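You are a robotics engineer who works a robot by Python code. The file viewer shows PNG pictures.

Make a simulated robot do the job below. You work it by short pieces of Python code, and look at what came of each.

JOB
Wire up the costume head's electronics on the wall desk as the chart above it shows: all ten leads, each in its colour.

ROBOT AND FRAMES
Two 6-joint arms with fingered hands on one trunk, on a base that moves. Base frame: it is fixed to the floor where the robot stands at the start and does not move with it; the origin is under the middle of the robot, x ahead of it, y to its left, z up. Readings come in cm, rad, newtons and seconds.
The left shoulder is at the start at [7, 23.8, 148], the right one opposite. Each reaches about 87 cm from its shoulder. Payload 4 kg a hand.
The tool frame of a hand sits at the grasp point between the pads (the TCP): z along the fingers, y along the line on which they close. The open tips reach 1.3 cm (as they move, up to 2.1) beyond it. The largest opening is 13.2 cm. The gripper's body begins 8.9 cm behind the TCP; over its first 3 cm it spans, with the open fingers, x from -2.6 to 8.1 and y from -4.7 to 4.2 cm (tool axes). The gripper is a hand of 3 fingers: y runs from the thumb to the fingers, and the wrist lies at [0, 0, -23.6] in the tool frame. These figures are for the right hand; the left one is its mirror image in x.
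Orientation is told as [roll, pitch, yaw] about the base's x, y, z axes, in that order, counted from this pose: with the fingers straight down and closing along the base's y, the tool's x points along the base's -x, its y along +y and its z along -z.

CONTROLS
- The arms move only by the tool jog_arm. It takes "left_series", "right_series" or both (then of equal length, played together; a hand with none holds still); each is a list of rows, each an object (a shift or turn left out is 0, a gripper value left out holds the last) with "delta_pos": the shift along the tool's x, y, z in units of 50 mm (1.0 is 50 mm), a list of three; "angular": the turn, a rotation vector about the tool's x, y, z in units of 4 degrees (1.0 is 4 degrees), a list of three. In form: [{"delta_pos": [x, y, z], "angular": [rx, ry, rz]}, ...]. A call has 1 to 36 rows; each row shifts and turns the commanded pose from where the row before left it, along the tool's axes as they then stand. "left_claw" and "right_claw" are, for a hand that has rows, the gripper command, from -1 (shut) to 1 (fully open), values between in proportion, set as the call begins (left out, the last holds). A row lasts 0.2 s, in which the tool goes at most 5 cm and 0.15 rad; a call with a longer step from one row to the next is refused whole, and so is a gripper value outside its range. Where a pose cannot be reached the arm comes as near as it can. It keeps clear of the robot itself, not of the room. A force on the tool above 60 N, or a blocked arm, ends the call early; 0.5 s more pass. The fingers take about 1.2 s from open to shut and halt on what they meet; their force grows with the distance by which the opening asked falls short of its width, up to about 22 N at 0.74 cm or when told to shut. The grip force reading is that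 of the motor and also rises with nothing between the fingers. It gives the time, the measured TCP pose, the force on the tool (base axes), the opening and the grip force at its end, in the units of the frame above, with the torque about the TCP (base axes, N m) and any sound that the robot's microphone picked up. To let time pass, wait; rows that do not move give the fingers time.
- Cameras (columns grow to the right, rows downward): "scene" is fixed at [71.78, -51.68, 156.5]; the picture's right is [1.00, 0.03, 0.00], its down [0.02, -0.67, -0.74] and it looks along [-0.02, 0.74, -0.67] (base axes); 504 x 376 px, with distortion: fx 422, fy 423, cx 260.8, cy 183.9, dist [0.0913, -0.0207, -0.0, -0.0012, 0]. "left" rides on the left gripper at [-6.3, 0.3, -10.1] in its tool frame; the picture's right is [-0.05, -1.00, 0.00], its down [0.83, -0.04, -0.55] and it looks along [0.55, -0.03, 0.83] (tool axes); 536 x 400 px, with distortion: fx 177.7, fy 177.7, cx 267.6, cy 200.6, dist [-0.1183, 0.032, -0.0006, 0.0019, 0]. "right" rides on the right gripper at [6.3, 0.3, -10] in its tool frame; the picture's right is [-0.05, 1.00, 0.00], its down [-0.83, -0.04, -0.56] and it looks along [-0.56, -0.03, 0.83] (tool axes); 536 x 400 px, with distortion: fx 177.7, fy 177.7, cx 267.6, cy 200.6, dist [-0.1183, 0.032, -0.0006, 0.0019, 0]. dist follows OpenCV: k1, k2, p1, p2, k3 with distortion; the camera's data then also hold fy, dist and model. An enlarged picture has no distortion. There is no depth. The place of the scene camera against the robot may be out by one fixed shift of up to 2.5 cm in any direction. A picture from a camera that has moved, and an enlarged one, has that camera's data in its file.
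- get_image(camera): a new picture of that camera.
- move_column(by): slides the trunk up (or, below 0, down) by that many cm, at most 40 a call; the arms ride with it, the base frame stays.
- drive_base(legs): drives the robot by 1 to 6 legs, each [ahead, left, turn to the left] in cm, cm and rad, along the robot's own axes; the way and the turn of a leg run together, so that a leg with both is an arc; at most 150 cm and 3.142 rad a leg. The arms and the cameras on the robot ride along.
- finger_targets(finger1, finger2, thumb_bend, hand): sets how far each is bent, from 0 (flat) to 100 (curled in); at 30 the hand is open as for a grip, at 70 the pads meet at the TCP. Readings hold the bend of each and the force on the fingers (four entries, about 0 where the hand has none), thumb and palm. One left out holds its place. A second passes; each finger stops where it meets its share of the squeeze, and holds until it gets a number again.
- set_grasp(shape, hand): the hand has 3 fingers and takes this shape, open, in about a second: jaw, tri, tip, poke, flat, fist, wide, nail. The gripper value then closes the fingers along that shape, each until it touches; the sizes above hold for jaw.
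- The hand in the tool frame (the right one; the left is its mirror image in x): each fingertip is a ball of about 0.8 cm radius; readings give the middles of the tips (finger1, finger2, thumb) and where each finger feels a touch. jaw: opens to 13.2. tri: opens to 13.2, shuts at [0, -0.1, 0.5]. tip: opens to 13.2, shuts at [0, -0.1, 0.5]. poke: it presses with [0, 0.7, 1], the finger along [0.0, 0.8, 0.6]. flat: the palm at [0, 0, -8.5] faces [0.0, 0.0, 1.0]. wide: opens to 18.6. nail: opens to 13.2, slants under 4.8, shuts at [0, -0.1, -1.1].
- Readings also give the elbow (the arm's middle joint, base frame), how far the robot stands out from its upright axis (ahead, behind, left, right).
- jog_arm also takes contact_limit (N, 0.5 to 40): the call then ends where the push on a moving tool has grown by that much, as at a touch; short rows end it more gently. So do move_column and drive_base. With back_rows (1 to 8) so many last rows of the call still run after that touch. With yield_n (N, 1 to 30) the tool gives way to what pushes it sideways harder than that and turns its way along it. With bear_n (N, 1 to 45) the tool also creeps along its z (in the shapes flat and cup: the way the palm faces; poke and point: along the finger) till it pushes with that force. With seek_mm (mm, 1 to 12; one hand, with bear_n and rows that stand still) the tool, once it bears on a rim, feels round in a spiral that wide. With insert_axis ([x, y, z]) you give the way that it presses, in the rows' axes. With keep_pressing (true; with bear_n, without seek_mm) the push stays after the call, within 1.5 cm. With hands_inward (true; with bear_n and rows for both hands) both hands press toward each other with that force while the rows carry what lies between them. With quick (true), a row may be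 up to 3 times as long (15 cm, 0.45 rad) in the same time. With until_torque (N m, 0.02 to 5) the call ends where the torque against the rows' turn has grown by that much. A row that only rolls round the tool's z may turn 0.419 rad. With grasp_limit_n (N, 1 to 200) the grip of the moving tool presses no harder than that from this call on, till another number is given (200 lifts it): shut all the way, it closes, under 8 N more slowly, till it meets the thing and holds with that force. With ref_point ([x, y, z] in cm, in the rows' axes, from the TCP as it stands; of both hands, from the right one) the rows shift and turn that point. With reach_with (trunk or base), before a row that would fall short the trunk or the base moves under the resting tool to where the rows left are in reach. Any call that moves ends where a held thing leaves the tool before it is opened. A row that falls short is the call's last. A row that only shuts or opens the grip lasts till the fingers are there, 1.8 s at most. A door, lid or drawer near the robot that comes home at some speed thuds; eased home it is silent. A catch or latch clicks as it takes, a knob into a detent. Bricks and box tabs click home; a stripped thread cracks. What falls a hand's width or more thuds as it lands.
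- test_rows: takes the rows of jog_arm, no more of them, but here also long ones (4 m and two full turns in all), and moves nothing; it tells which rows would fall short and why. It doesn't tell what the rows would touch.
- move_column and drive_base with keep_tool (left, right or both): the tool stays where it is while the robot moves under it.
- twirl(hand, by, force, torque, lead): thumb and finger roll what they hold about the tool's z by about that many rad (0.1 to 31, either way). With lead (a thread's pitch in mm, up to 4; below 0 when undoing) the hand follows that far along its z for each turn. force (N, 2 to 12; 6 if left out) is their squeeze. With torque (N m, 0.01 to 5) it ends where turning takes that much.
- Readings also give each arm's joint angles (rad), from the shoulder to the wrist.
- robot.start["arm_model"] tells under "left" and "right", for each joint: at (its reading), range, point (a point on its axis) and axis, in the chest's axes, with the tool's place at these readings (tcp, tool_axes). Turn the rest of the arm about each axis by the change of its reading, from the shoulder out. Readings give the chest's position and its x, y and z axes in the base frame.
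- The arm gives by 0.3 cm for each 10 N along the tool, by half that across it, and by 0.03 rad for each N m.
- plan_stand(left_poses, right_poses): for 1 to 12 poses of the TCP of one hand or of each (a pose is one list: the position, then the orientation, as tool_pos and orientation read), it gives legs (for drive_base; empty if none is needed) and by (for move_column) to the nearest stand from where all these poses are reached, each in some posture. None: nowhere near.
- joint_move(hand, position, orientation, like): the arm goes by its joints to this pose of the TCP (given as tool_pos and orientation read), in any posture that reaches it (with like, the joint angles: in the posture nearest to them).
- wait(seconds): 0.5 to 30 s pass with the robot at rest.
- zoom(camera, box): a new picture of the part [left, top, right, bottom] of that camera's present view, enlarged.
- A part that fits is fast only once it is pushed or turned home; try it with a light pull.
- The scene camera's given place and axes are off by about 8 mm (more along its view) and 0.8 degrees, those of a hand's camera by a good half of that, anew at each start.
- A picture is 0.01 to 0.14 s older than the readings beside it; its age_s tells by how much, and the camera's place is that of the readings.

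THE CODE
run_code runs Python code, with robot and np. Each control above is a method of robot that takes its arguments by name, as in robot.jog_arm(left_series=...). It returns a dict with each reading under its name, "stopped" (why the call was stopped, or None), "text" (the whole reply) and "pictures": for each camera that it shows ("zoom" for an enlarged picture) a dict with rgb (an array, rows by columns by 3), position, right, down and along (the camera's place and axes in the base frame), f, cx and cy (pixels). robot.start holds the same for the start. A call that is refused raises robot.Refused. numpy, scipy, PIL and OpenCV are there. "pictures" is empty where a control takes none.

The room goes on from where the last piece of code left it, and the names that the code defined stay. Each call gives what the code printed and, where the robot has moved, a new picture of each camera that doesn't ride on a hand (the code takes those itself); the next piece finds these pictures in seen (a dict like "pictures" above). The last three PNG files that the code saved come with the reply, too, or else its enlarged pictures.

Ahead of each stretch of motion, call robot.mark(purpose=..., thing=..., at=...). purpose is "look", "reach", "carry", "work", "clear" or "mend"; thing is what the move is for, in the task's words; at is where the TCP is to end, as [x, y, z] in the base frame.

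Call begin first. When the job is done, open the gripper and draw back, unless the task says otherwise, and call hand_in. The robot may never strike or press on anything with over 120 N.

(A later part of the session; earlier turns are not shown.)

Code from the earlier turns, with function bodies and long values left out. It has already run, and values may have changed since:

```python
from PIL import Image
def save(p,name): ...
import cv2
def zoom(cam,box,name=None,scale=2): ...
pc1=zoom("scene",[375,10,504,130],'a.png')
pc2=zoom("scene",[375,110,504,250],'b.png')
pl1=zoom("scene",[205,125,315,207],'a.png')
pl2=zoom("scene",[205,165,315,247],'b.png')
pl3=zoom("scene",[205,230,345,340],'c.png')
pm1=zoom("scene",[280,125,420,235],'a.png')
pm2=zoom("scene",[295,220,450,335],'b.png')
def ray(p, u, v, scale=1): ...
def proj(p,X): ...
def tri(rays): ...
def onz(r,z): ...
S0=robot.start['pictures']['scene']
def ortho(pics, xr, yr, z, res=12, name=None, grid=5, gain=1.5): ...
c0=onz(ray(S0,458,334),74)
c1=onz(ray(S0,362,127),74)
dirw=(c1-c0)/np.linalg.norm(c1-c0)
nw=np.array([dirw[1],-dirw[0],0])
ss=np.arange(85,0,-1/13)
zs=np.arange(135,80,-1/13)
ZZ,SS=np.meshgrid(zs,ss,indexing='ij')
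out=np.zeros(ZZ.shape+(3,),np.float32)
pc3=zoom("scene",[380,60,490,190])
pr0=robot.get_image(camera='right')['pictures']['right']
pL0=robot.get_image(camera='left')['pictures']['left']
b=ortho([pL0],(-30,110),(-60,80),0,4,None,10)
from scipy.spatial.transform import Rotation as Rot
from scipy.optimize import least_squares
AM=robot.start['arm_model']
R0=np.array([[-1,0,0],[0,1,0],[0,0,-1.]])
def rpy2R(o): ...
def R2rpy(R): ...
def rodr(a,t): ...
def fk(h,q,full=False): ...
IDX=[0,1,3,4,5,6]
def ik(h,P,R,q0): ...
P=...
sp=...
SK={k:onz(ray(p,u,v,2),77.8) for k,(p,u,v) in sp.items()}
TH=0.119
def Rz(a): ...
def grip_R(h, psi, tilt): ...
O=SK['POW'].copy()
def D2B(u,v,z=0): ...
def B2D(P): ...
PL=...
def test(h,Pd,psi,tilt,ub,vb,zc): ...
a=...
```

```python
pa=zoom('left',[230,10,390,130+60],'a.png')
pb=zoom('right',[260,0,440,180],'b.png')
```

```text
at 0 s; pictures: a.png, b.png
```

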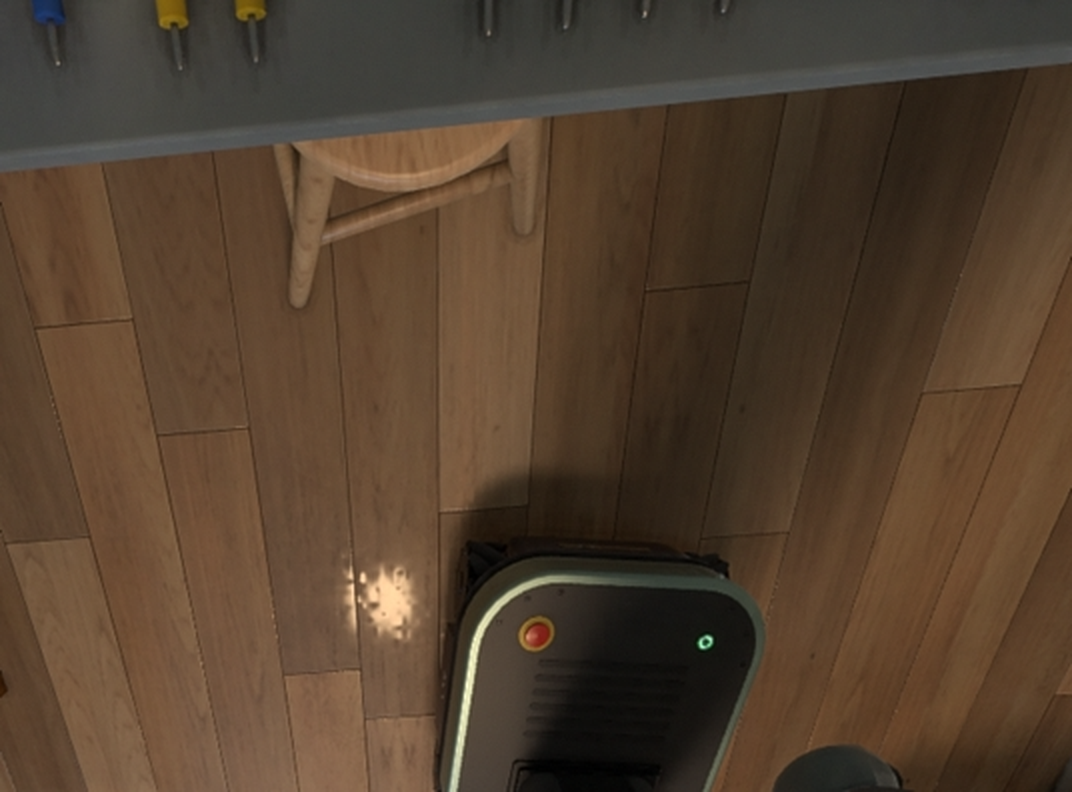

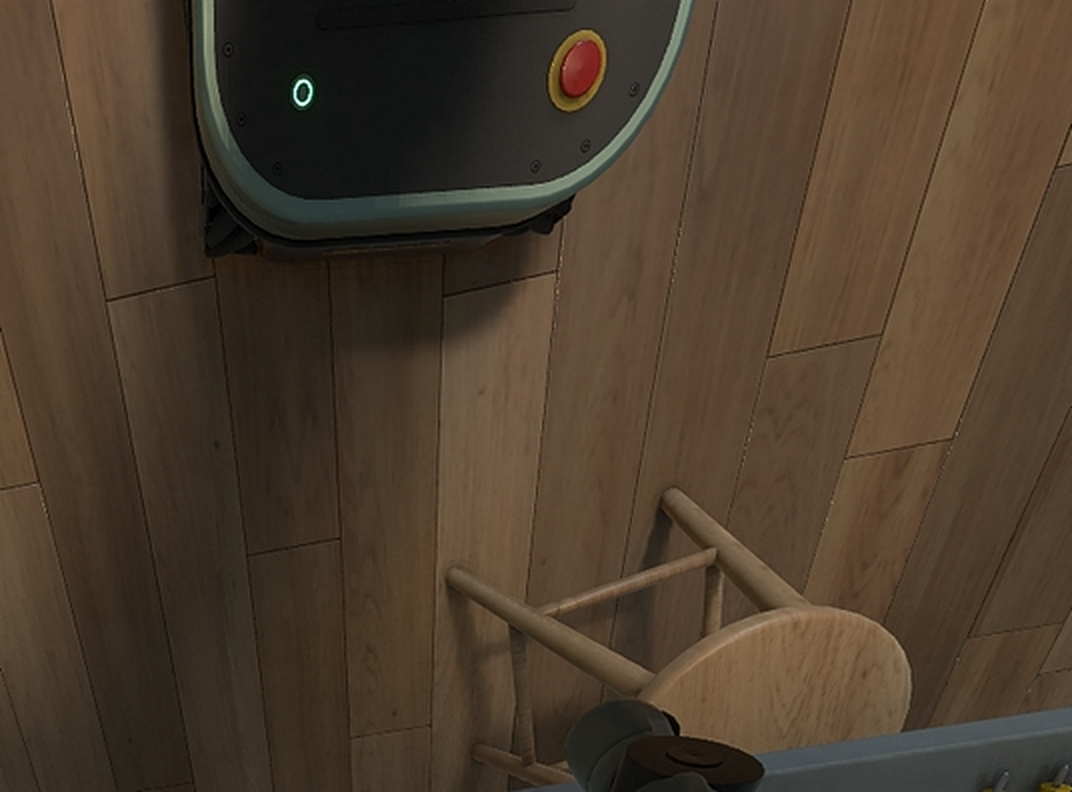

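```python
for n,a,b in [('foot1',(298,299),(672,497)),('foot2',(524,228),(456,575)),('rung1',(322,236),(716,555)),('estop',(537,633),(580,68)),('led',(705,641),(302,92)),('wheelR',(722,556),(208,252)),('wheelL',(468,544),(553,228))]:
    X,e=tri([ray(pa,*a,2),ray(pb,*b,2)]); print(n,X,e,B2D(X))
def best(h,Pd,psis,tilt,ub,vb,zc):
    out=[]
    for ps in psis:
        q,e,m=test(h,Pd,np.radians(ps),tilt,ub,vb,zc)
        if e<0.05 and m>0.02: out.append(ps)
    return out
a=np.radians(35)
for ub,zc in [(-63,134),(-63,131),(-66,131)]:
    print('stand',ub,zc)
    for k in SK:
        d=B2D(SK[k]); d[2]=80
        print(k,d[:2],'L',best('left',d,[-60,-40,-20,0,20,40],np.pi/2-a,ub,-4,zc),'R',best('right',d,[-40,-20,0,20,40,60],np.pi/2-a,ub,-4,zc))
    for k in PL:
        d=B2D([*PL[k],74.8]); print(k,d[:2],[ (h,np.round(test(h,d+[0,0,dz],0,-a,ub,-4,zc)[1:],2).tolist()) for h in (['left'] if d[1]>-4 else ['right']) for dz in (0,4)])
```

```text
foot1 [51.52 46.21  1.01] [0.58, 0.58] [-39.31  20.95   1.01]
foot2 [60.36 16.88  1.56] [0.59, 0.59] [-34.02  -9.22   1.56]
rung1 [56.06 42.37 19.56] [0.61, 0.61] [-35.26  16.6   19.56]
estop [15.31 11.58 26.51] [0.64, 0.64] [-79.39  -9.14  26.51]
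led [ 15.39 -11.84  26.31] [0.6, 0.6] [-82.09 -32.4   26.31]
wheelR [ 22.89 -19.61   8.18] [0.76, 0.76] [-75.56 -41.01   8.18]
wheelL [22.61 19.51  7.47] [0.59, 0.59] [-71.19  -2.13   7.47]
stand -63 134
OUTA [-10.57  15.98] L [-60, -40, -20, 0, 20] R []
OUTB [-10.53  11.75] L [-60, -40, -20, 0] R []
AMPP [-10.57   1.55] L [-60, -40, -20] R [60]
AMPM [-10.55  -2.42] L [-60, -40] R [40, 60]
AMPS [-10.56  -6.4 ] L [-60, -40] R [40, 60]
LFAN [-0.87 20.24] L [-60, -40, -20, 0, 20, 40] R []
LEAR [ 9.37 21.47] L [-20, 0, 20] R []
LEYE [8.91 5.55] L [-20, 0] R []
REYE [ 8.91 -6.57] L [] R [20]
EARL [-0.04 11.09] L [-60, -40, -20, 0, 20] R []
EYEL [-0.03  7.37] L [-60, -40, -20, 0, 20] R []
FANL [-0.01  3.69] L [-60, -40, -20, 0] R [40, 60]
POW [0. 0.] L [-60, -40, -20] R [40, 60]
FANR [-0.03 -3.67] L [-60, -40, -20] R [20, 40, 60]
EYER [-0.03 -7.38] L [-60, -40] R [20, 40, 60]
EARR [ -0.04 -11.06] L [-60, -40] R [0, 20, 40, 60]
MIC [-10.65 -14.3 ] L [-60] R [0, 20, 40, 60]
SPK [-10.54 -25.25] L [] R [-40, -20, 0, 20, 40, 60]
RFAN [ -0.89 -21.49] L [] R [-20, 0, 20, 40, 60]
REAR [  9.32 -20.79] L [] R [0, 20]
bL1 [-31.21  34.17] [('left', [0.0, 0.08]), ('left', [1.3, 0.0])]
bL2 [-31.43  30.67] [('left', [0.0, 0.05]), ('left', [2.04, 0.0])]
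yL1 [-32.07  25.31] [('left', [0.0, 0.01]), ('left', [2.91, 0.0])]
yL2 [-32.08  21.89] [('left', [0.0, 0.01]), ('left', [3.18, 0.0])]
gC1 [-31.7   11.57] [('left', [0.0, 0.03]), ('left', [2.56, 0.0])]
gC2 [-31.9    8.17] [('left', [0.0, 0.05]), ('left', [2.01, 0.0])]
yC1 [-32.01   4.76] [('left', [0.0, 0.08]), ('left', [1.31, 0.0])]
yC2 [-32.13   1.25] [('left', [0.0, 0.02]), ('left', [0.79, 0.0])]
bR1 [-31.86  -9.16] [('right', [0.0, 0.02]), ('right', [0.75, 0.0])]
bR2 [-31.88 -12.68] [('right', [0.0, 0.08]), ('right', [1.25, 0.0])]
rR1 [-31.52 -16.45] [('right', [0.0, 0.05]), ('right', [2.01, 0.0])]
rR2 [-31.52 -19.77] [('right', [0.0, 0.03]), ('right', [2.56, 0.0])]
gR1 [-30.83 -23.28] [('right', [0.0, 0.02]), ('right', [2.87, 0.0])]
gR2 [-30.72 -26.62] [('right', [0.0, 0.02]), ('right', [3.04, 0.0])]
wR1 [-31.82 -29.91] [('right', [0.0, 0.01]), ('right', [3.18, 0.0])]
wR2 [-31.62 -33.26] [('right', [0.0, 0.02]), ('right', [2.91, 0.0])]
stand -63 131
OUTA [-10.57  15.98] L [-60, -40, -20, 0, 20] R []
OUTB [-10.53  11.75] L [-60, -40, -20, 0] R []
AMPP [-10.57   1.55] L [-60, -40, -20] R [60]
AMPM [-10.55  -2.42] L [-60, -40] R [40, 60]
AMPS [-10.56  -6.4 ] L [-60, -40] R [40, 60]
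LFAN [-0.87 20.24] L [-60, -40, -20, 0, 20, 40] R []
LEAR [ 9.37 21.47] L [-20, 0, 20] R []
LEYE [8.91 5.55] L [-40, -20, 0] R []
REYE [ 8.91 -6.57] L [-20] R [0, 20, 40]
EARL [-0.04 11.09] L [-60, -40, -20, 0, 20] R [60]
EYEL [-0.03  7.37] L [-60, -40, -20, 0] R [60]
FANL [-0.01  3.69] L [-60, -40, -20, 0] R [40, 60]
POW [0. 0.] L [-60, -40, -20] R [40, 60]
FANR [-0.03 -3.67] L [-60, -40, -20] R [40, 60]
EYER [-0.03 -7.38] L [-60, -40] R [20, 40, 60]
EARR [ -0.04 -11.06] L [-60, -40] R [20, 40, 60]
MIC [-10.65 -14.3 ] L [] R [20, 40, 60]
SPK [-10.54 -25.25] L [] R [-20, 0, 20, 40, 60]
RFAN [ -0.89 -21.49] L [] R [-40, -20, 0, 20, 40, 60]
REAR [  9.32 -20.79] L [] R [-20, 0, 20, 40]
bL1 [-31.21  34.17] [('left', [0.53, 0.0]), ('left', [3.28, 0.0])]
bL2 [-31.43  30.67] [('left', [1.28, 0.0]), ('left', [4.02, 0.0])]
yL1 [-32.07  25.31] [('left', [2.13, 0.0]), ('left', [4.97, 0.0])]
yL2 [-32.08  21.89] [('left', [2.38, 0.0]), ('left', [5.37, 0.0])]
gC1 [-31.7   11.57] [('left', [1.79, 0.0]), ('left', [4.57, 0.0])]
gC2 [-31.9    8.17] [('left', [1.26, 0.0]), ('left', [3.91, 0.0])]
yC1 [-32.01   4.76] [('left', [0.57, 0.0]), ('left', [3.38, 0.0])]
yC2 [-32.13   1.25] [('left', [0.22, 0.0]), ('left', [3.4, 0.0])]
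bR1 [-31.86  -9.16] [('right', [0.27, 0.0]), ('right', [3.34, 0.0])]
bR2 [-31.88 -12.68] [('right', [0.5, 0.0]), ('right', [3.35, 0.0])]
rR1 [-31.52 -16.45] [('right', [1.24, 0.0]), ('right', [3.95, 0.0])]
rR2 [-31.52 -19.77] [('right', [1.78, 0.0]), ('right', [4.59, 0.0])]
gR1 [-30.83 -23.28] [('right', [2.06, 0.0]), ('right', [5.1, 0.0])]
gR2 [-30.72 -26.62] [('right', [2.21, 0.0]), ('right', [5.35, 0.0])]
wR1 [-31.82 -29.91] [('right', [2.38, 0.0]), ('right', [5.39, 0.0])]
wR2 [-31.62 -33.26] [('right', [2.12, 0.0]), ('right', [5.03, 0.0])]
stand -66 131
OUTA [-10.57  15.98] L [-60, -40, -20, 0, 20] R []
OUTB [-10.53  11.75] L [-60, -40, -20, 0] R []
AMPP [-10.57   1.55] L [-60, -40, -20] R [60]
AMPM [-10.55  -2.42] L [-60, -40] R [40, 60]
AMPS [-10.56  -6.4 ] L [-60, -40] R [40, 60]
LFAN [-0.87 20.24] L [-60, -40, -20, 0, 20, 40] R []
LEAR [ 9.37 21.47] L [-20, 0, 20] R []
LEYE [8.91 5.55] L [-20, 0] R []
REYE [ 8.91 -6.57] L [] R []
EARL [-0.04 11.09] L [-60, -40, -20, 0, 20] R []
EYEL [-0.03  7.37] L [-60, -40, -20, 0, 20] R []
FANL [-0.01  3.69] L [-60, -40, -20, 0] R [40, 60]
POW [0. 0.] L [-60, -40, -20] R [40, 60]
FANR [-0.03 -3.67] L [-60, -40, -20] R [20, 40, 60]
EYER [-0.03 -7.38] L [-60, -40] R [20, 40, 60]
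EARR [ -0.04 -11.06] L [-60, -40] R [0, 20, 40, 60]
MIC [-10.65 -14.3 ] L [-60] R [20, 40, 60]
SPK [-10.54 -25.25] L [] R [-40, -20, 0, 20, 40, 60]
RFAN [ -0.89 -21.49] L [] R [-20, 0, 20, 40, 60]
REAR [  9.32 -20.79] L [] R [0, 20]
bL1 [-31.21  34.17] [('left', [0.0, 0.01]), ('left', [3.09, 0.0])]
bL2 [-31.43  30.67] [('left', [0.61, 0.0]), ('left', [3.86, 0.0])]
yL1 [-32.07  25.31] [('left', [1.53, 0.0]), ('left', [4.78, 0.0])]
yL2 [-32.08  21.89] [('left', [1.77, 0.0]), ('left', [5.07, 0.0])]
gC1 [-31.7   11.57] [('left', [1.15, 0.0]), ('left', [4.4, 0.0])]
gC2 [-31.9    8.17] [('left', [0.66, 0.0]), ('left', [3.84, 0.0])]
yC1 [-32.01   4.76] [('left', [0.0, 0.0]), ('left', [3.13, 0.0])]
yC2 [-32.13   1.25] [('left', [0.0, 0.03]), ('left', [2.44, 0.0])]
bR1 [-31.86  -9.16] [('right', [0.0, 0.02]), ('right', [2.32, 0.0])]
bR2 [-31.88 -12.68] [('right', [0.0, 0.0]), ('right', [3.06, 0.0])]
rR1 [-31.52 -16.45] [('right', [0.59, 0.0]), ('right', [3.82, 0.0])]
rR2 [-31.52 -19.77] [('right', [1.12, 0.0]), ('right', [4.39, 0.0])]
gR1 [-30.83 -23.28] [('right', [1.28, 0.0]), ('right', [4.69, 0.0])]
gR2 [-30.72 -26.62] [('right', [1.41, 0.0]), ('right', [4.85, 0.0])]
wR1 [-31.82 -29.91] [('right', [1.73, 0.0]), ('right', [5.06, 0.0])]
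wR2 [-31.62 -33.26] [('right', [1.46, 0.0]), ('right', [4.77, 0.0])]
at 0 s; pictures: none, as the robot has not moved
```

```python
ST={'r':robot.start}
def upd(r):
    ST['r']=r; return r
def brief(r,h=None):
    print('t',r['time'],'stopped',r['stopped'],'base',r.get('robot x, y, heading'),'chest',r.get('chest position'))
    for hh in ([h] if h else ['left','right']):
        print(' ',hh,r[hh+'_tool_pos'],r[hh+'_orientation'],'F',r[hh+'_force'],'w',r[hh+'_grip_width'],'gf',r[hh+'_gripper_force'],'q',r[hh+'_joint angles'])
def drive_to(ub,vb,th=TH,**kw):
    x,y,hd=ST['r']['robot x, y, heading']; T=D2B(ub,vb); d=T-np.array([x,y,0]); dth=th-hd
    l=Rz(-hd-dth/2)@d
    r=upd(robot.drive_base(legs=[[float(l[0]),float(l[1]),float(dth)]],**kw)); return r
robot.mark(purpose='reach',thing='leads on the wall desk',at=[65,60,100])
r=drive_to(-63.3,-5); print(r['text']); print(D2B(-63.3,-5))
r=upd(robot.move_column(by=-10)); brief(r)
```

```text
time: 3.0
left_tool_pos: [64.92, 59.78, 110.61]
left_orientation: [-0.001, 0.002, 0.117]
left_force: [-0.7, 0.1, 0.0]
left_torque: [-0.01, -0.01, 0.01]
left_grip_width: 13.18
left_gripper_force: 0.2
left_shape: jaw
left_bend: [30.0, 30.0, 30.0]
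left_finger forces: [0.1, 0.0, 0.0, 0.0, 0.0, 0.0]
left_fingertips: [[-1.22, 7.43, 0.58], [1.21, 7.42, 0.55], [0.03, -7.52, 0.44]]
left_joint angles: [-0.03, 0.834, 0.0, 2.091, 0.894, -1.883, 1.969]
left_elbow: [34.69, 65.92, 126.18]
right_tool_pos: [76.68, -0.97, 103.21]
right_orientation: [-0.002, 0.001, 0.116]
right_force: [-0.6, -0.5, 0.8]
right_torque: [-0.01, -0.03, 0.02]
right_grip_width: 13.19
right_gripper_force: 0.0
right_shape: jaw
right_bend: [30.0, 30.0, 30.0]
right_finger forces: [0.0, 0.1, 0.0, 0.0, 0.0, 0.0]
right_fingertips: [[1.11, 7.39, 0.51], [-1.13, 7.48, 0.51], [0.04, -7.54, 0.42]]
right_joint angles: [0.101, 0.0, 0.0, 1.904, -0.002, -2.004, -1.571]
right_elbow: [46.98, -4.67, 116.19]
trunk travel left (down, up): [-92.5, 1.5]
robot x, y, heading: [30.89, 17.54, 0.122]
stands out: [47.5, 26.3, 55.5, 32.3]
chest position: [31.23, 17.77, 147.86]
chest axes: [[0.9931, 0.1171, -0.0023], [-0.1171, 0.9931, -0.0009], [0.0022, 0.0012, 1.0]]
[30.79 17.6   0.  ]
t 4.7 stopped None base [30.88, 17.54, 0.122] chest [31.01, 17.7, 138.02]
  left [64.93, 59.63, 100.53] [-0.001, 0.002, 0.117] F [0.2, 0.1, 0.1] w 13.18 gf 0.0 q [-0.028, 0.833, 0.0, 2.089, 0.892, -1.885, 1.967]
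  right [76.56, -0.96, 93.19] [-0.002, 0.001, 0.116] F [-0.2, 0.5, 0.1] w 13.19 gf 0.2 q [0.101, 0.0, 0.0, 1.904, 0.0, -2.005, -1.571]
at 5 s; pictures: scene
```

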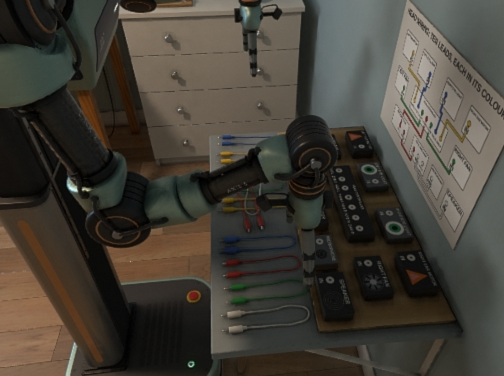

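```python
SH=[]  # shots for calibration
def shot(h,box=None,name=None,scale=2):
    if box is None:
        r=robot.get_image(camera=h); p=r['pictures'][h]
    else:
        r=robot.zoom(camera=h,box=box); p=r['pictures']['zoom']
    p=dict(p); p['cam']=h
    if h!='scene':
        p['P']=np.array(ST['r'][h+'_tool_pos']); p['R']=rpy2R(ST['r'][h+'_orientation'])
    if name:
        im=Image.fromarray(np.asarray(p['rgb']).astype(np.uint8)); im=im.resize((int(im.width*scale),int(im.height*scale)),Image.LANCZOS); im.save(name)
    return p
robot.mark(purpose='reach',thing='first lead plug',at=[63,14,75])
r=upd(robot.set_grasp(shape='tip',hand='right')); print(r['text'])
p1=shot('right',None,'a.png'); p2=shot('left',None,'b.png'); p3=shot('scene',[260,170,380,300],'c.png')
print(robot.get_image(camera='left').keys())
```

```text
time: 5.6
left_tool_pos: [64.93, 59.59, 100.52]
left_orientation: [-0.001, 0.002, 0.117]
left_force: [0.3, -0.9, -0.6]
left_torque: [0.03, 0.0, -0.02]
left_grip_width: 13.18
left_gripper_force: 0.1
left_shape: jaw
left_bend: [30.0, 30.0, 30.0]
left_finger forces: [0.0, 0.1, 0.0, 0.0, 0.0, 0.0]
left_fingertips: [[-1.22, 7.43, 0.58], [1.21, 7.42, 0.55], [0.03, -7.52, 0.44]]
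left_joint angles: [-0.028, 0.831, 0.0, 2.091, 0.89, -1.887, 1.967]
left_elbow: [34.64, 65.76, 116.37]
right_tool_pos: [76.64, -1.07, 93.25]
right_orientation: [-0.002, 0.001, 0.116]
right_force: [-0.1, -0.4, 0.0]
right_torque: [-0.01, 0.0, 0.01]
right_grip_width: 13.19
right_gripper_force: 0.0
right_shape: tip
right_bend: [30.0, 30.0, 30.0]
right_finger forces: [0.0, 0.0, 0.1, 0.1, 0.0, 0.0]
right_fingertips: [[1.11, 7.39, 0.51], [-1.13, 7.48, 0.51], [0.04, -7.54, 0.42]]
right_joint angles: [0.101, 0.0, 0.0, 1.902, 0.0, -2.004, -1.571]
right_elbow: [46.93, -4.33, 106.48]
trunk travel left (down, up): [-82.5, 11.5]
robot x, y, heading: [30.88, 17.54, 0.122]
stands out: [47.4, 26.3, 55.4, 32.3]
chest position: [31.0, 17.7, 138.02]
chest axes: [[0.9931, 0.1171, -0.0018], [-0.1171, 0.9931, -0.0008], [0.0017, 0.001, 1.0]]
dict_keys(['stopped', 'text', 'taken', 'pictures'])
at 6 s; pictures: scene, a.png, b.png, c.png
```

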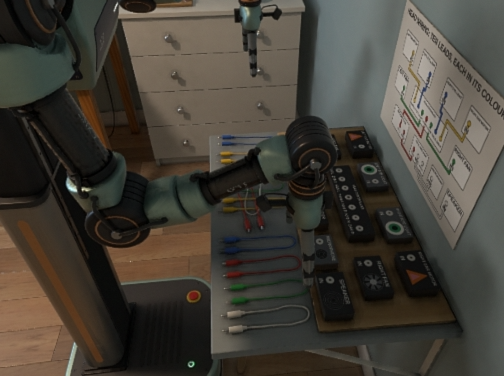

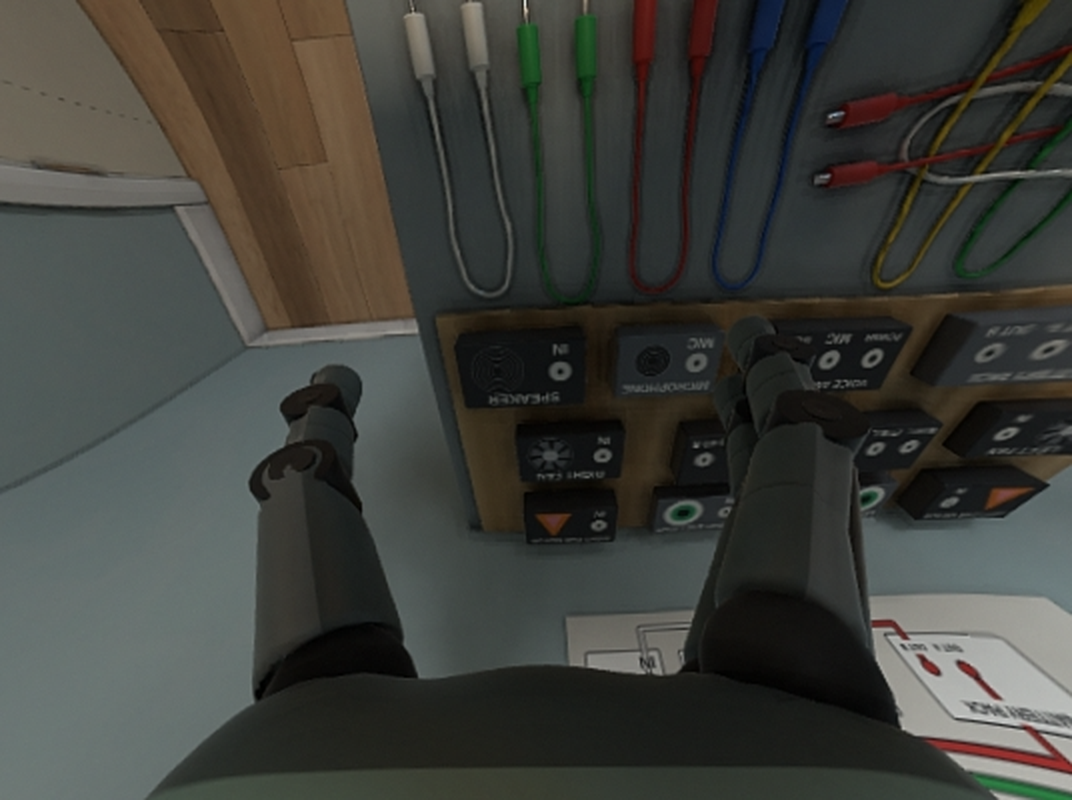

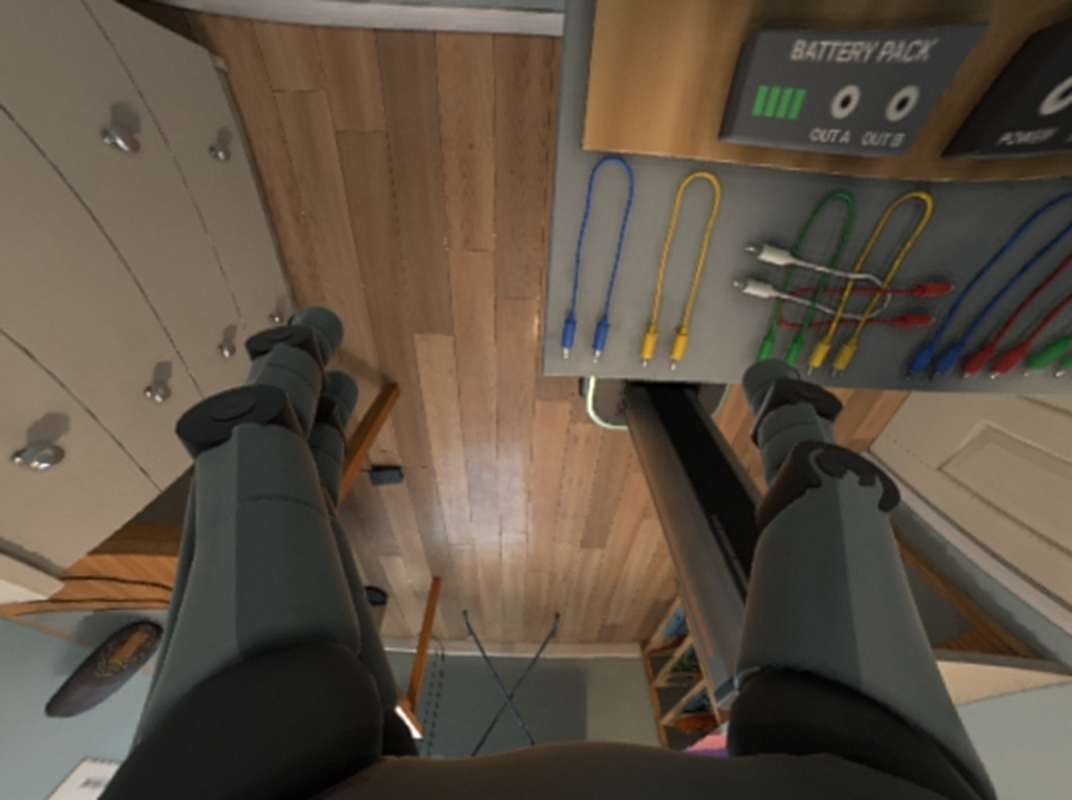

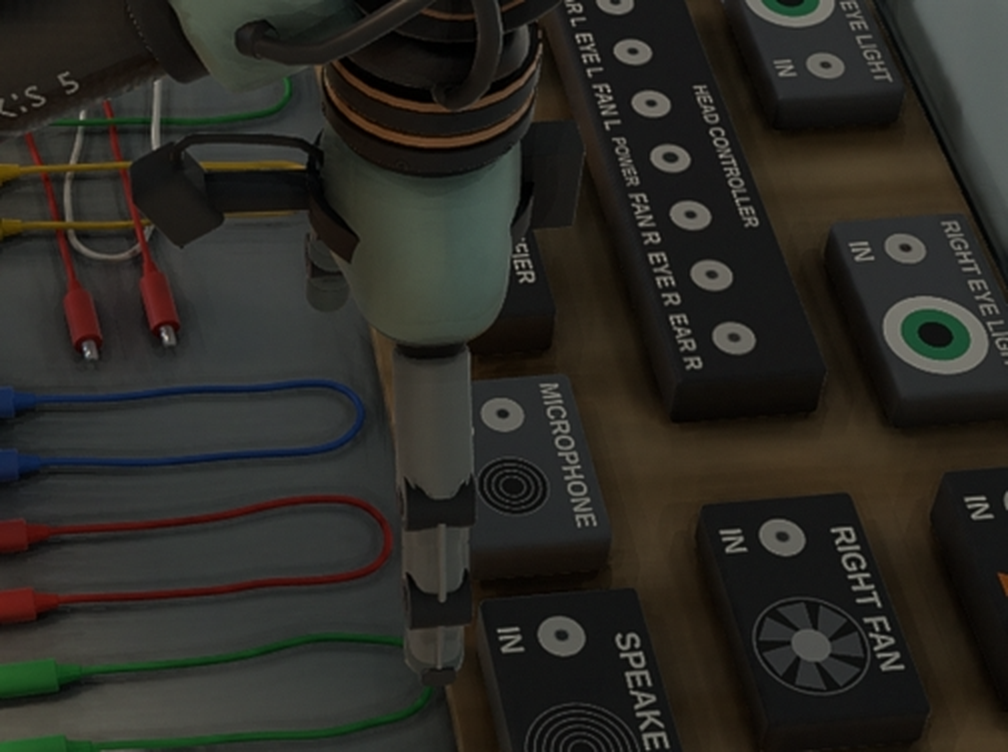

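```python
from scipy.spatial.transform import Slerp
def pose(h): r=ST['r']; return np.array(r[h+'_tool_pos'],float),rpy2R(r[h+'_orientation'])
def rows_from(P,R,poses):
    rows=[]
    for P2,R2 in poses:
        rows.append({'delta_pos':(R.T@(P2-P)/5).tolist(),'angular':(Rot.from_matrix(R.T@R2).as_rotvec()/np.radians(4)).tolist()}); P,R=P2,R2
    return rows
def interp(wps,ds=3.5,da=0.13,nmin=1):
    # wps: list of (P,R), first is the start. smooth-ish path with even steps
    L=[0]
    for (P1,R1),(P2,R2) in zip(wps[:-1],wps[1:]):
        L.append(L[-1]+max(np.linalg.norm(P2-P1)/ds,Rot.from_matrix(R1.T@R2).magnitude()/da,1e-6))
    n=max(nmin,int(np.ceil(L[-1]))); ts=np.linspace(0,L[-1],n+1)[1:]
    sl=Slerp(L,Rot.from_matrix([w[1] for w in wps])); Ps=np.array([w[0] for w in wps])
    return [(np.array([np.interp(t,L,Ps[:,i]) for i in range(3)]),sl(min(t,L[-1])).as_matrix()) for t in ts]
def chest(dz=0):
    r=ST['r']; return np.array(r['chest position'])+[0,0,dz],np.array(r['chest axes']).T
def check(h,poses,dz=0,q0=None,verbose=False):
    c,C=chest(dz); q=np.array(ST['r'][h+'_joint angles']) if q0 is None else q0; worst=0; mm=9; mj=0
    for P,R in poses:
        q2,e,m=ik(h,C.T@(P-c),C.T@R,q); mj=max(mj,np.abs(q2-q).max()); q=q2; worst=max(worst,e); mm=min(mm,m)
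        if verbose: print(P,q,round(e,2),round(m,2))
    return round(worst,2),round(mm,3),round(mj,2),q
def claw(w): return float(np.clip(w/13.2*2-1,-1,1))
def jog(h,poses,w=None,start=None,**kw):
    P,R=pose(h) if start is None else start
    rows=rows_from(P,R,poses)
    if w is not None: kw[h+'_claw']=claw(w)
    for i in range(0,len(rows),36):
        r=upd(robot.jog_arm(**{h+'_series':rows[i:i+36]},**kw))
        if r['stopped']: break
    return r
def err(h,P,R):
    p,r=pose(h); return (p-P).round(2),Rot.from_matrix(r@R.T).as_rotvec().round(3)
AL=np.radians(36)
h='right'
Pt=np.array([65.2,3.3,79.5]); Rt=grip_R(h,TH,-AL)
P,R=pose(h)
wps=[(P,R),(P*0.67+Pt*0.33+[0,0,2],grip_R(h,TH+np.pi*2/3,0)),(P*0.33+Pt*0.67+[0,0,2],Rz(TH)@rodr([0,1,0],0.2)@grip_R(h,np.pi/3,0)),(Pt,Rt)]
ps=interp(wps,da=0.14); print(len(ps),check(h,ps,verbose=True))
print(robot.test_rows(right_series=rows_from(P,R,ps))['text'])
```

```text
[76.15 -0.88 92.92] [ 0.09 -0.01  0.    1.9  -0.01 -1.99 -1.44] 0.0 0.02
[75.67 -0.7  92.6 ] [ 0.08 -0.02  0.    1.91 -0.02 -1.98 -1.31] 0.0 0.02
[75.18 -0.51 92.27] [ 0.06 -0.03  0.    1.92 -0.03 -1.98 -1.18] 0.0 0.03
[74.69 -0.33 91.94] [ 0.04 -0.04  0.    1.93 -0.04 -1.97 -1.04] 0.0 0.04
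[74.21 -0.14 91.61] [ 0.02 -0.05  0.    1.93 -0.05 -1.96 -0.91] 0.0 0.05
[73.72  0.05 91.29] [ 0.01 -0.06  0.    1.94 -0.06 -1.95 -0.78] 0.0 0.06
[73.23  0.23 90.96] [-0.01 -0.07  0.    1.95 -0.07 -1.94 -0.65] 0.0 0.07
[72.74  0.42 90.57] [-0.02 -0.08  0.    1.95 -0.09 -1.93 -0.53] 0.0 0.08
[72.25  0.61 89.97] [-0.03 -0.1   0.    1.93 -0.12 -1.93 -0.4 ] 0.0 0.07
[71.76  0.79 89.38] [-0.03 -0.12  0.    1.91 -0.15 -1.94 -0.28] 0.0 0.07
[71.27  0.98 88.79] [-0.03 -0.13  0.    1.89 -0.16 -1.94 -0.15] 0.0 0.07
[70.77  1.17 88.2 ] [-0.03 -0.13  0.    1.87 -0.17 -1.94 -0.01] 0.0 0.06
[70.28  1.36 87.61] [-0.02 -0.14  0.    1.84 -0.17 -1.95  0.12] 0.0 0.06
[69.79  1.55 87.02] [-0.02 -0.14  0.    1.82 -0.17 -1.95  0.26] 0.0 0.05
[69.3   1.73 86.43] [-0.02 -0.13  0.    1.8  -0.15 -1.96  0.4 ] 0.0 0.05
[68.82  1.92 85.77] [-0.02 -0.14  0.    1.76 -0.16 -1.96  0.53] 0.0 0.05
[68.37  2.09 84.98] [ 0.   -0.15  0.    1.71 -0.2  -1.97  0.65] 0.0 0.03
[67.91  2.26 84.2 ] [ 0.03 -0.16  0.    1.64 -0.22 -1.98  0.78] 0.0 0.02
[67.46  2.44 83.42] [ 0.05 -0.17  0.    1.58 -0.23 -1.99  0.91] 0.0 0.01
[67.01  2.61 82.63] [ 0.08 -0.16  0.    1.5  -0.22 -2.    1.05] 0.0 0.0
[66.56  2.78 81.85] [ 0.1  -0.16  0.    1.43 -0.21 -2.01  1.19] 0.14 0.0
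[66.1   2.95 81.07] [ 0.13 -0.15  0.    1.35 -0.18 -2.01  1.33] 0.25 0.0
[65.65  3.13 80.28] [ 0.16 -0.14  0.    1.27 -0.14 -2.01  1.48] 0.25 0.0
[65.2  3.3 79.5] [ 0.19 -0.12  0.    1.19 -0.09 -2.01  1.62] 0.11 0.0
24 (np.float64(0.25), np.float64(0.0), np.float64(0.14), array([ 0.19, -0.12,  0.  ,  1.19, -0.09, -2.01,  1.62]))
right hand would fall short: row 22 (row 22: joint 5 at its end (1 is at the shoulder); short by 0.8 cm and 0.14 rad; another posture of the arm reaches the last pose; with reach_with the robot looks for a place from which the rows are in reach)
right fingertips at the last pose, as now bent (base frame): [[66.7, -3.9, 78.4], [64.8, -4.1, 79.8], [64.0, 10.8, 79.2]]
at 6 s; pictures: scene
```

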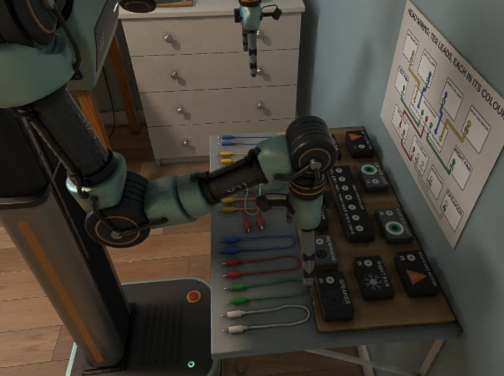

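```python
Pt=np.array([65.2,3.3,80.0]); Rt=grip_R(h,TH,-np.radians(28))
wps=[(P,R),(P*0.67+Pt*0.33+[0,0,1],grip_R(h,TH+np.pi*2/3,0)),(P*0.33+Pt*0.67+[0,0,1],Rz(TH)@rodr([0,1,0],0.15)@grip_R(h,np.pi/3,0)),(Pt,Rt)]
ps=interp(wps,da=0.14); print(len(ps),check(h,ps))
robot.mark(purpose='reach',thing='green lead, first plug',at=[65.2,3.3,75])
r=jog(h,ps,w=2.6); print(r['text']); print(err(h,Pt,Rt))
p4=shot('right',None,'a.png'); p5=shot('right',[170,60,370,260],'b.png'); p6=shot('scene',[205,240,305,320],'c.png')
```

```text
23 (np.float64(0.0), np.float64(0.019), np.float64(0.15), array([ 0.08, -0.14,  0.  ,  1.4 , -0.13, -1.97,  1.59]))
time: 11.2
left_tool_pos: [64.92, 59.63, 100.49]
left_orientation: [-0.001, 0.002, 0.117]
left_force: [0.7, -0.2, 0.1]
left_torque: [-0.02, 0.01, -0.01]
left_grip_width: 13.18
left_gripper_force: 0.0
left_shape: jaw
left_bend: [30.0, 30.0, 30.0]
left_finger forces: [0.0, 0.0, 0.0, 0.1, 0.0, 0.0]
left_fingertips: [[-1.22, 7.43, 0.58], [1.21, 7.42, 0.55], [0.03, -7.52, 0.44]]
left_joint angles: [-0.028, 0.831, 0.0, 2.089, 0.89, -1.887, 1.967]
left_elbow: [34.86, 65.49, 116.17]
right_tool_pos: [65.07, 3.36, 80.07]
right_orientation: [0.003, -0.488, -3.024]
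right_force: [0.1, 0.3, 0.6]
right_torque: [0.02, -0.02, 0.03]
right_grip_width: 2.55
right_gripper_force: 0.0
right_shape: tip
right_bend: [62.0, 62.0, 62.0]
right_finger forces: [0.0, 0.0, 0.0, 0.0, 0.0, 0.0]
right_fingertips: [[1.21, 2.09, 0.47], [-1.14, 2.08, 0.54], [0.03, -2.15, 0.4]]
right_joint angles: [0.063, -0.143, 0.0, 1.424, -0.134, -1.976, 1.593]
right_elbow: [45.24, -0.43, 106.6]
right joints allow a turn about the tool's z of: [1.396, -4.538]
trunk travel left (down, up): [-82.5, 11.5]
robot x, y, heading: [30.88, 17.54, 0.122]
stands out: [48.4, 26.3, 55.4, 29.8]
chest position: [31.0, 17.73, 138.02]
chest axes: [[0.9931, 0.1171, -0.0018], [-0.1171, 0.9931, -0.001], [0.0017, 0.0012, 1.0]]
(array([-0.13,  0.06,  0.07]), array([-0., -0.,  0.]))
at 11 s; pictures: scene, a.png, b.png, c.png
```

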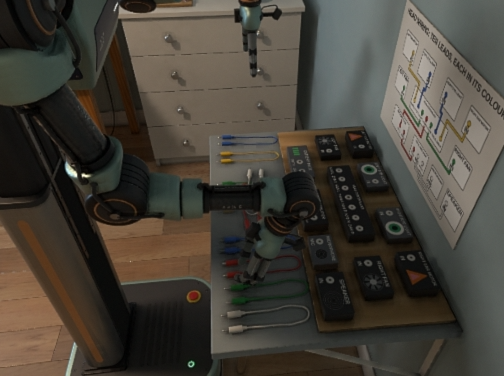

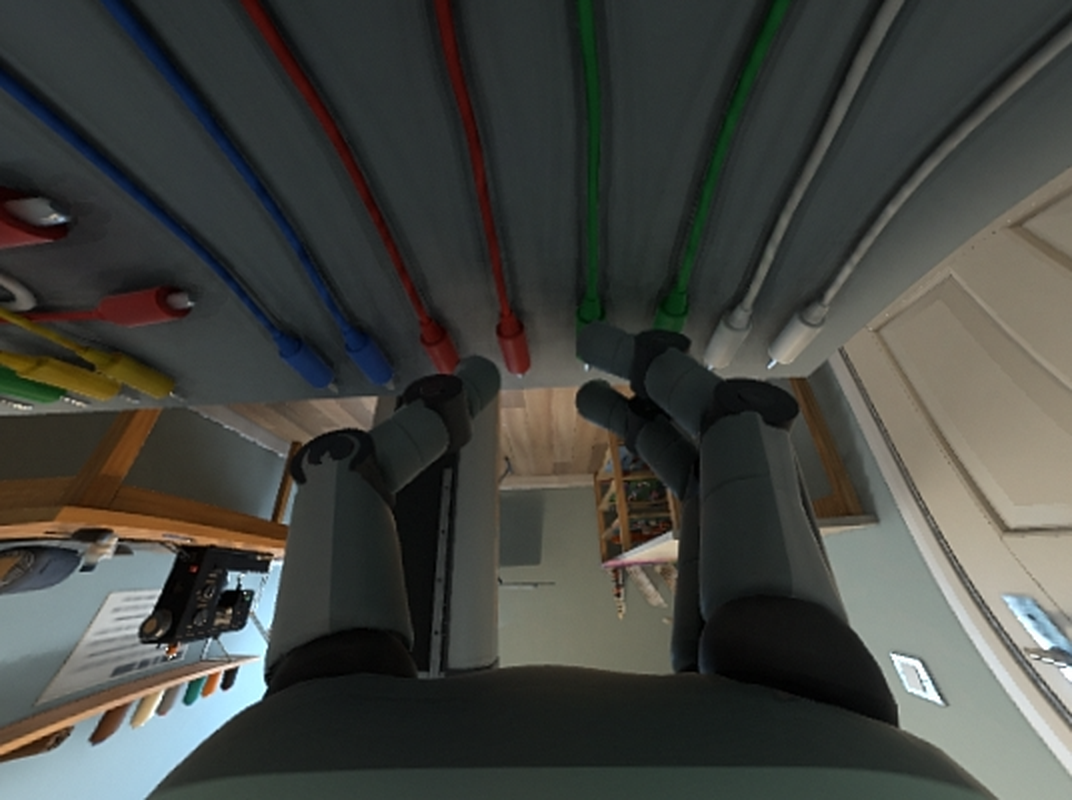

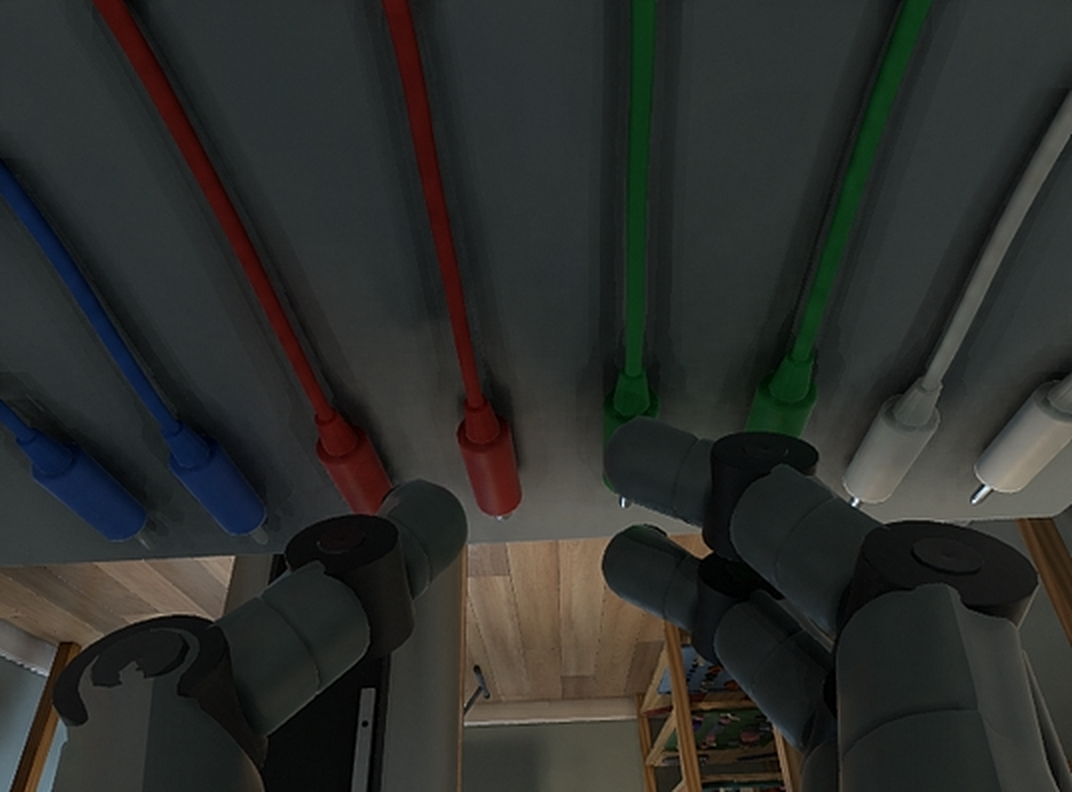

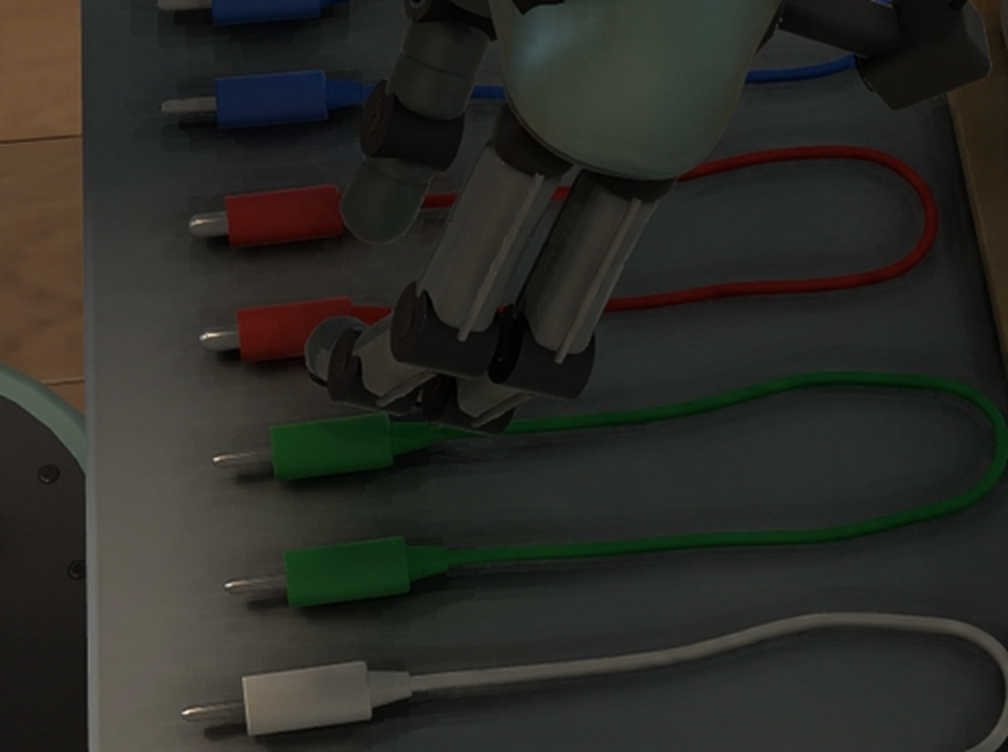

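```python
def toolray(p,u,v,s=2):
    o,d=ray(p,u,v,s); return p['R'].T@(o-p['P']),p['R'].T@d
def onx(r,x): o,d=r; return o+d*(x-o[0])/d[0]
print('DIP1',onx(toolray(p5,765,452),2.15),'PIP1',onx(toolray(p5,945,553),2.3),'tip1',onx(toolray(p5,645,457),1.2),'tip2',onx(toolray(p5,636,563),-1.15),'thumb',onx(toolray(p5,428,517),0))
print('tDIP',onx(toolray(p5,343,540),0.95),'tPIP',onx(toolray(p5,135,662),1.1))
print('base1',onx(toolray(p4,790,680),2.0))
r=ST['r']
print(proj(p5,p5['P']+np.array(r['right_fingertips'])@p5['R'].T)*2+0.5)
for b,n in [([215,232,255,262],'a.png'),([215,256,255,286],'b.png')]:
    shot('scene',b,n)
p7=shot('right',[130,150,220,217],'c.png')
```

```text
DIP1 [ 2.15  3.75 -0.94] PIP1 [ 2.3   4.73 -4.05] tip1 [1.2  2.31 1.14] tip2 [-1.15  2.24  1.12] thumb [ 0.   -1.94  1.38]
tDIP [ 0.95 -2.9  -0.97] tPIP [ 1.1  -4.75 -3.96]
base1 [ 2.    2.79 -8.81]
[[638.35 472.9 ]
 [632.18 579.12]
 [410.15 541.7 ]]
at 11 s; pictures: a.png, b.png, c.png
```

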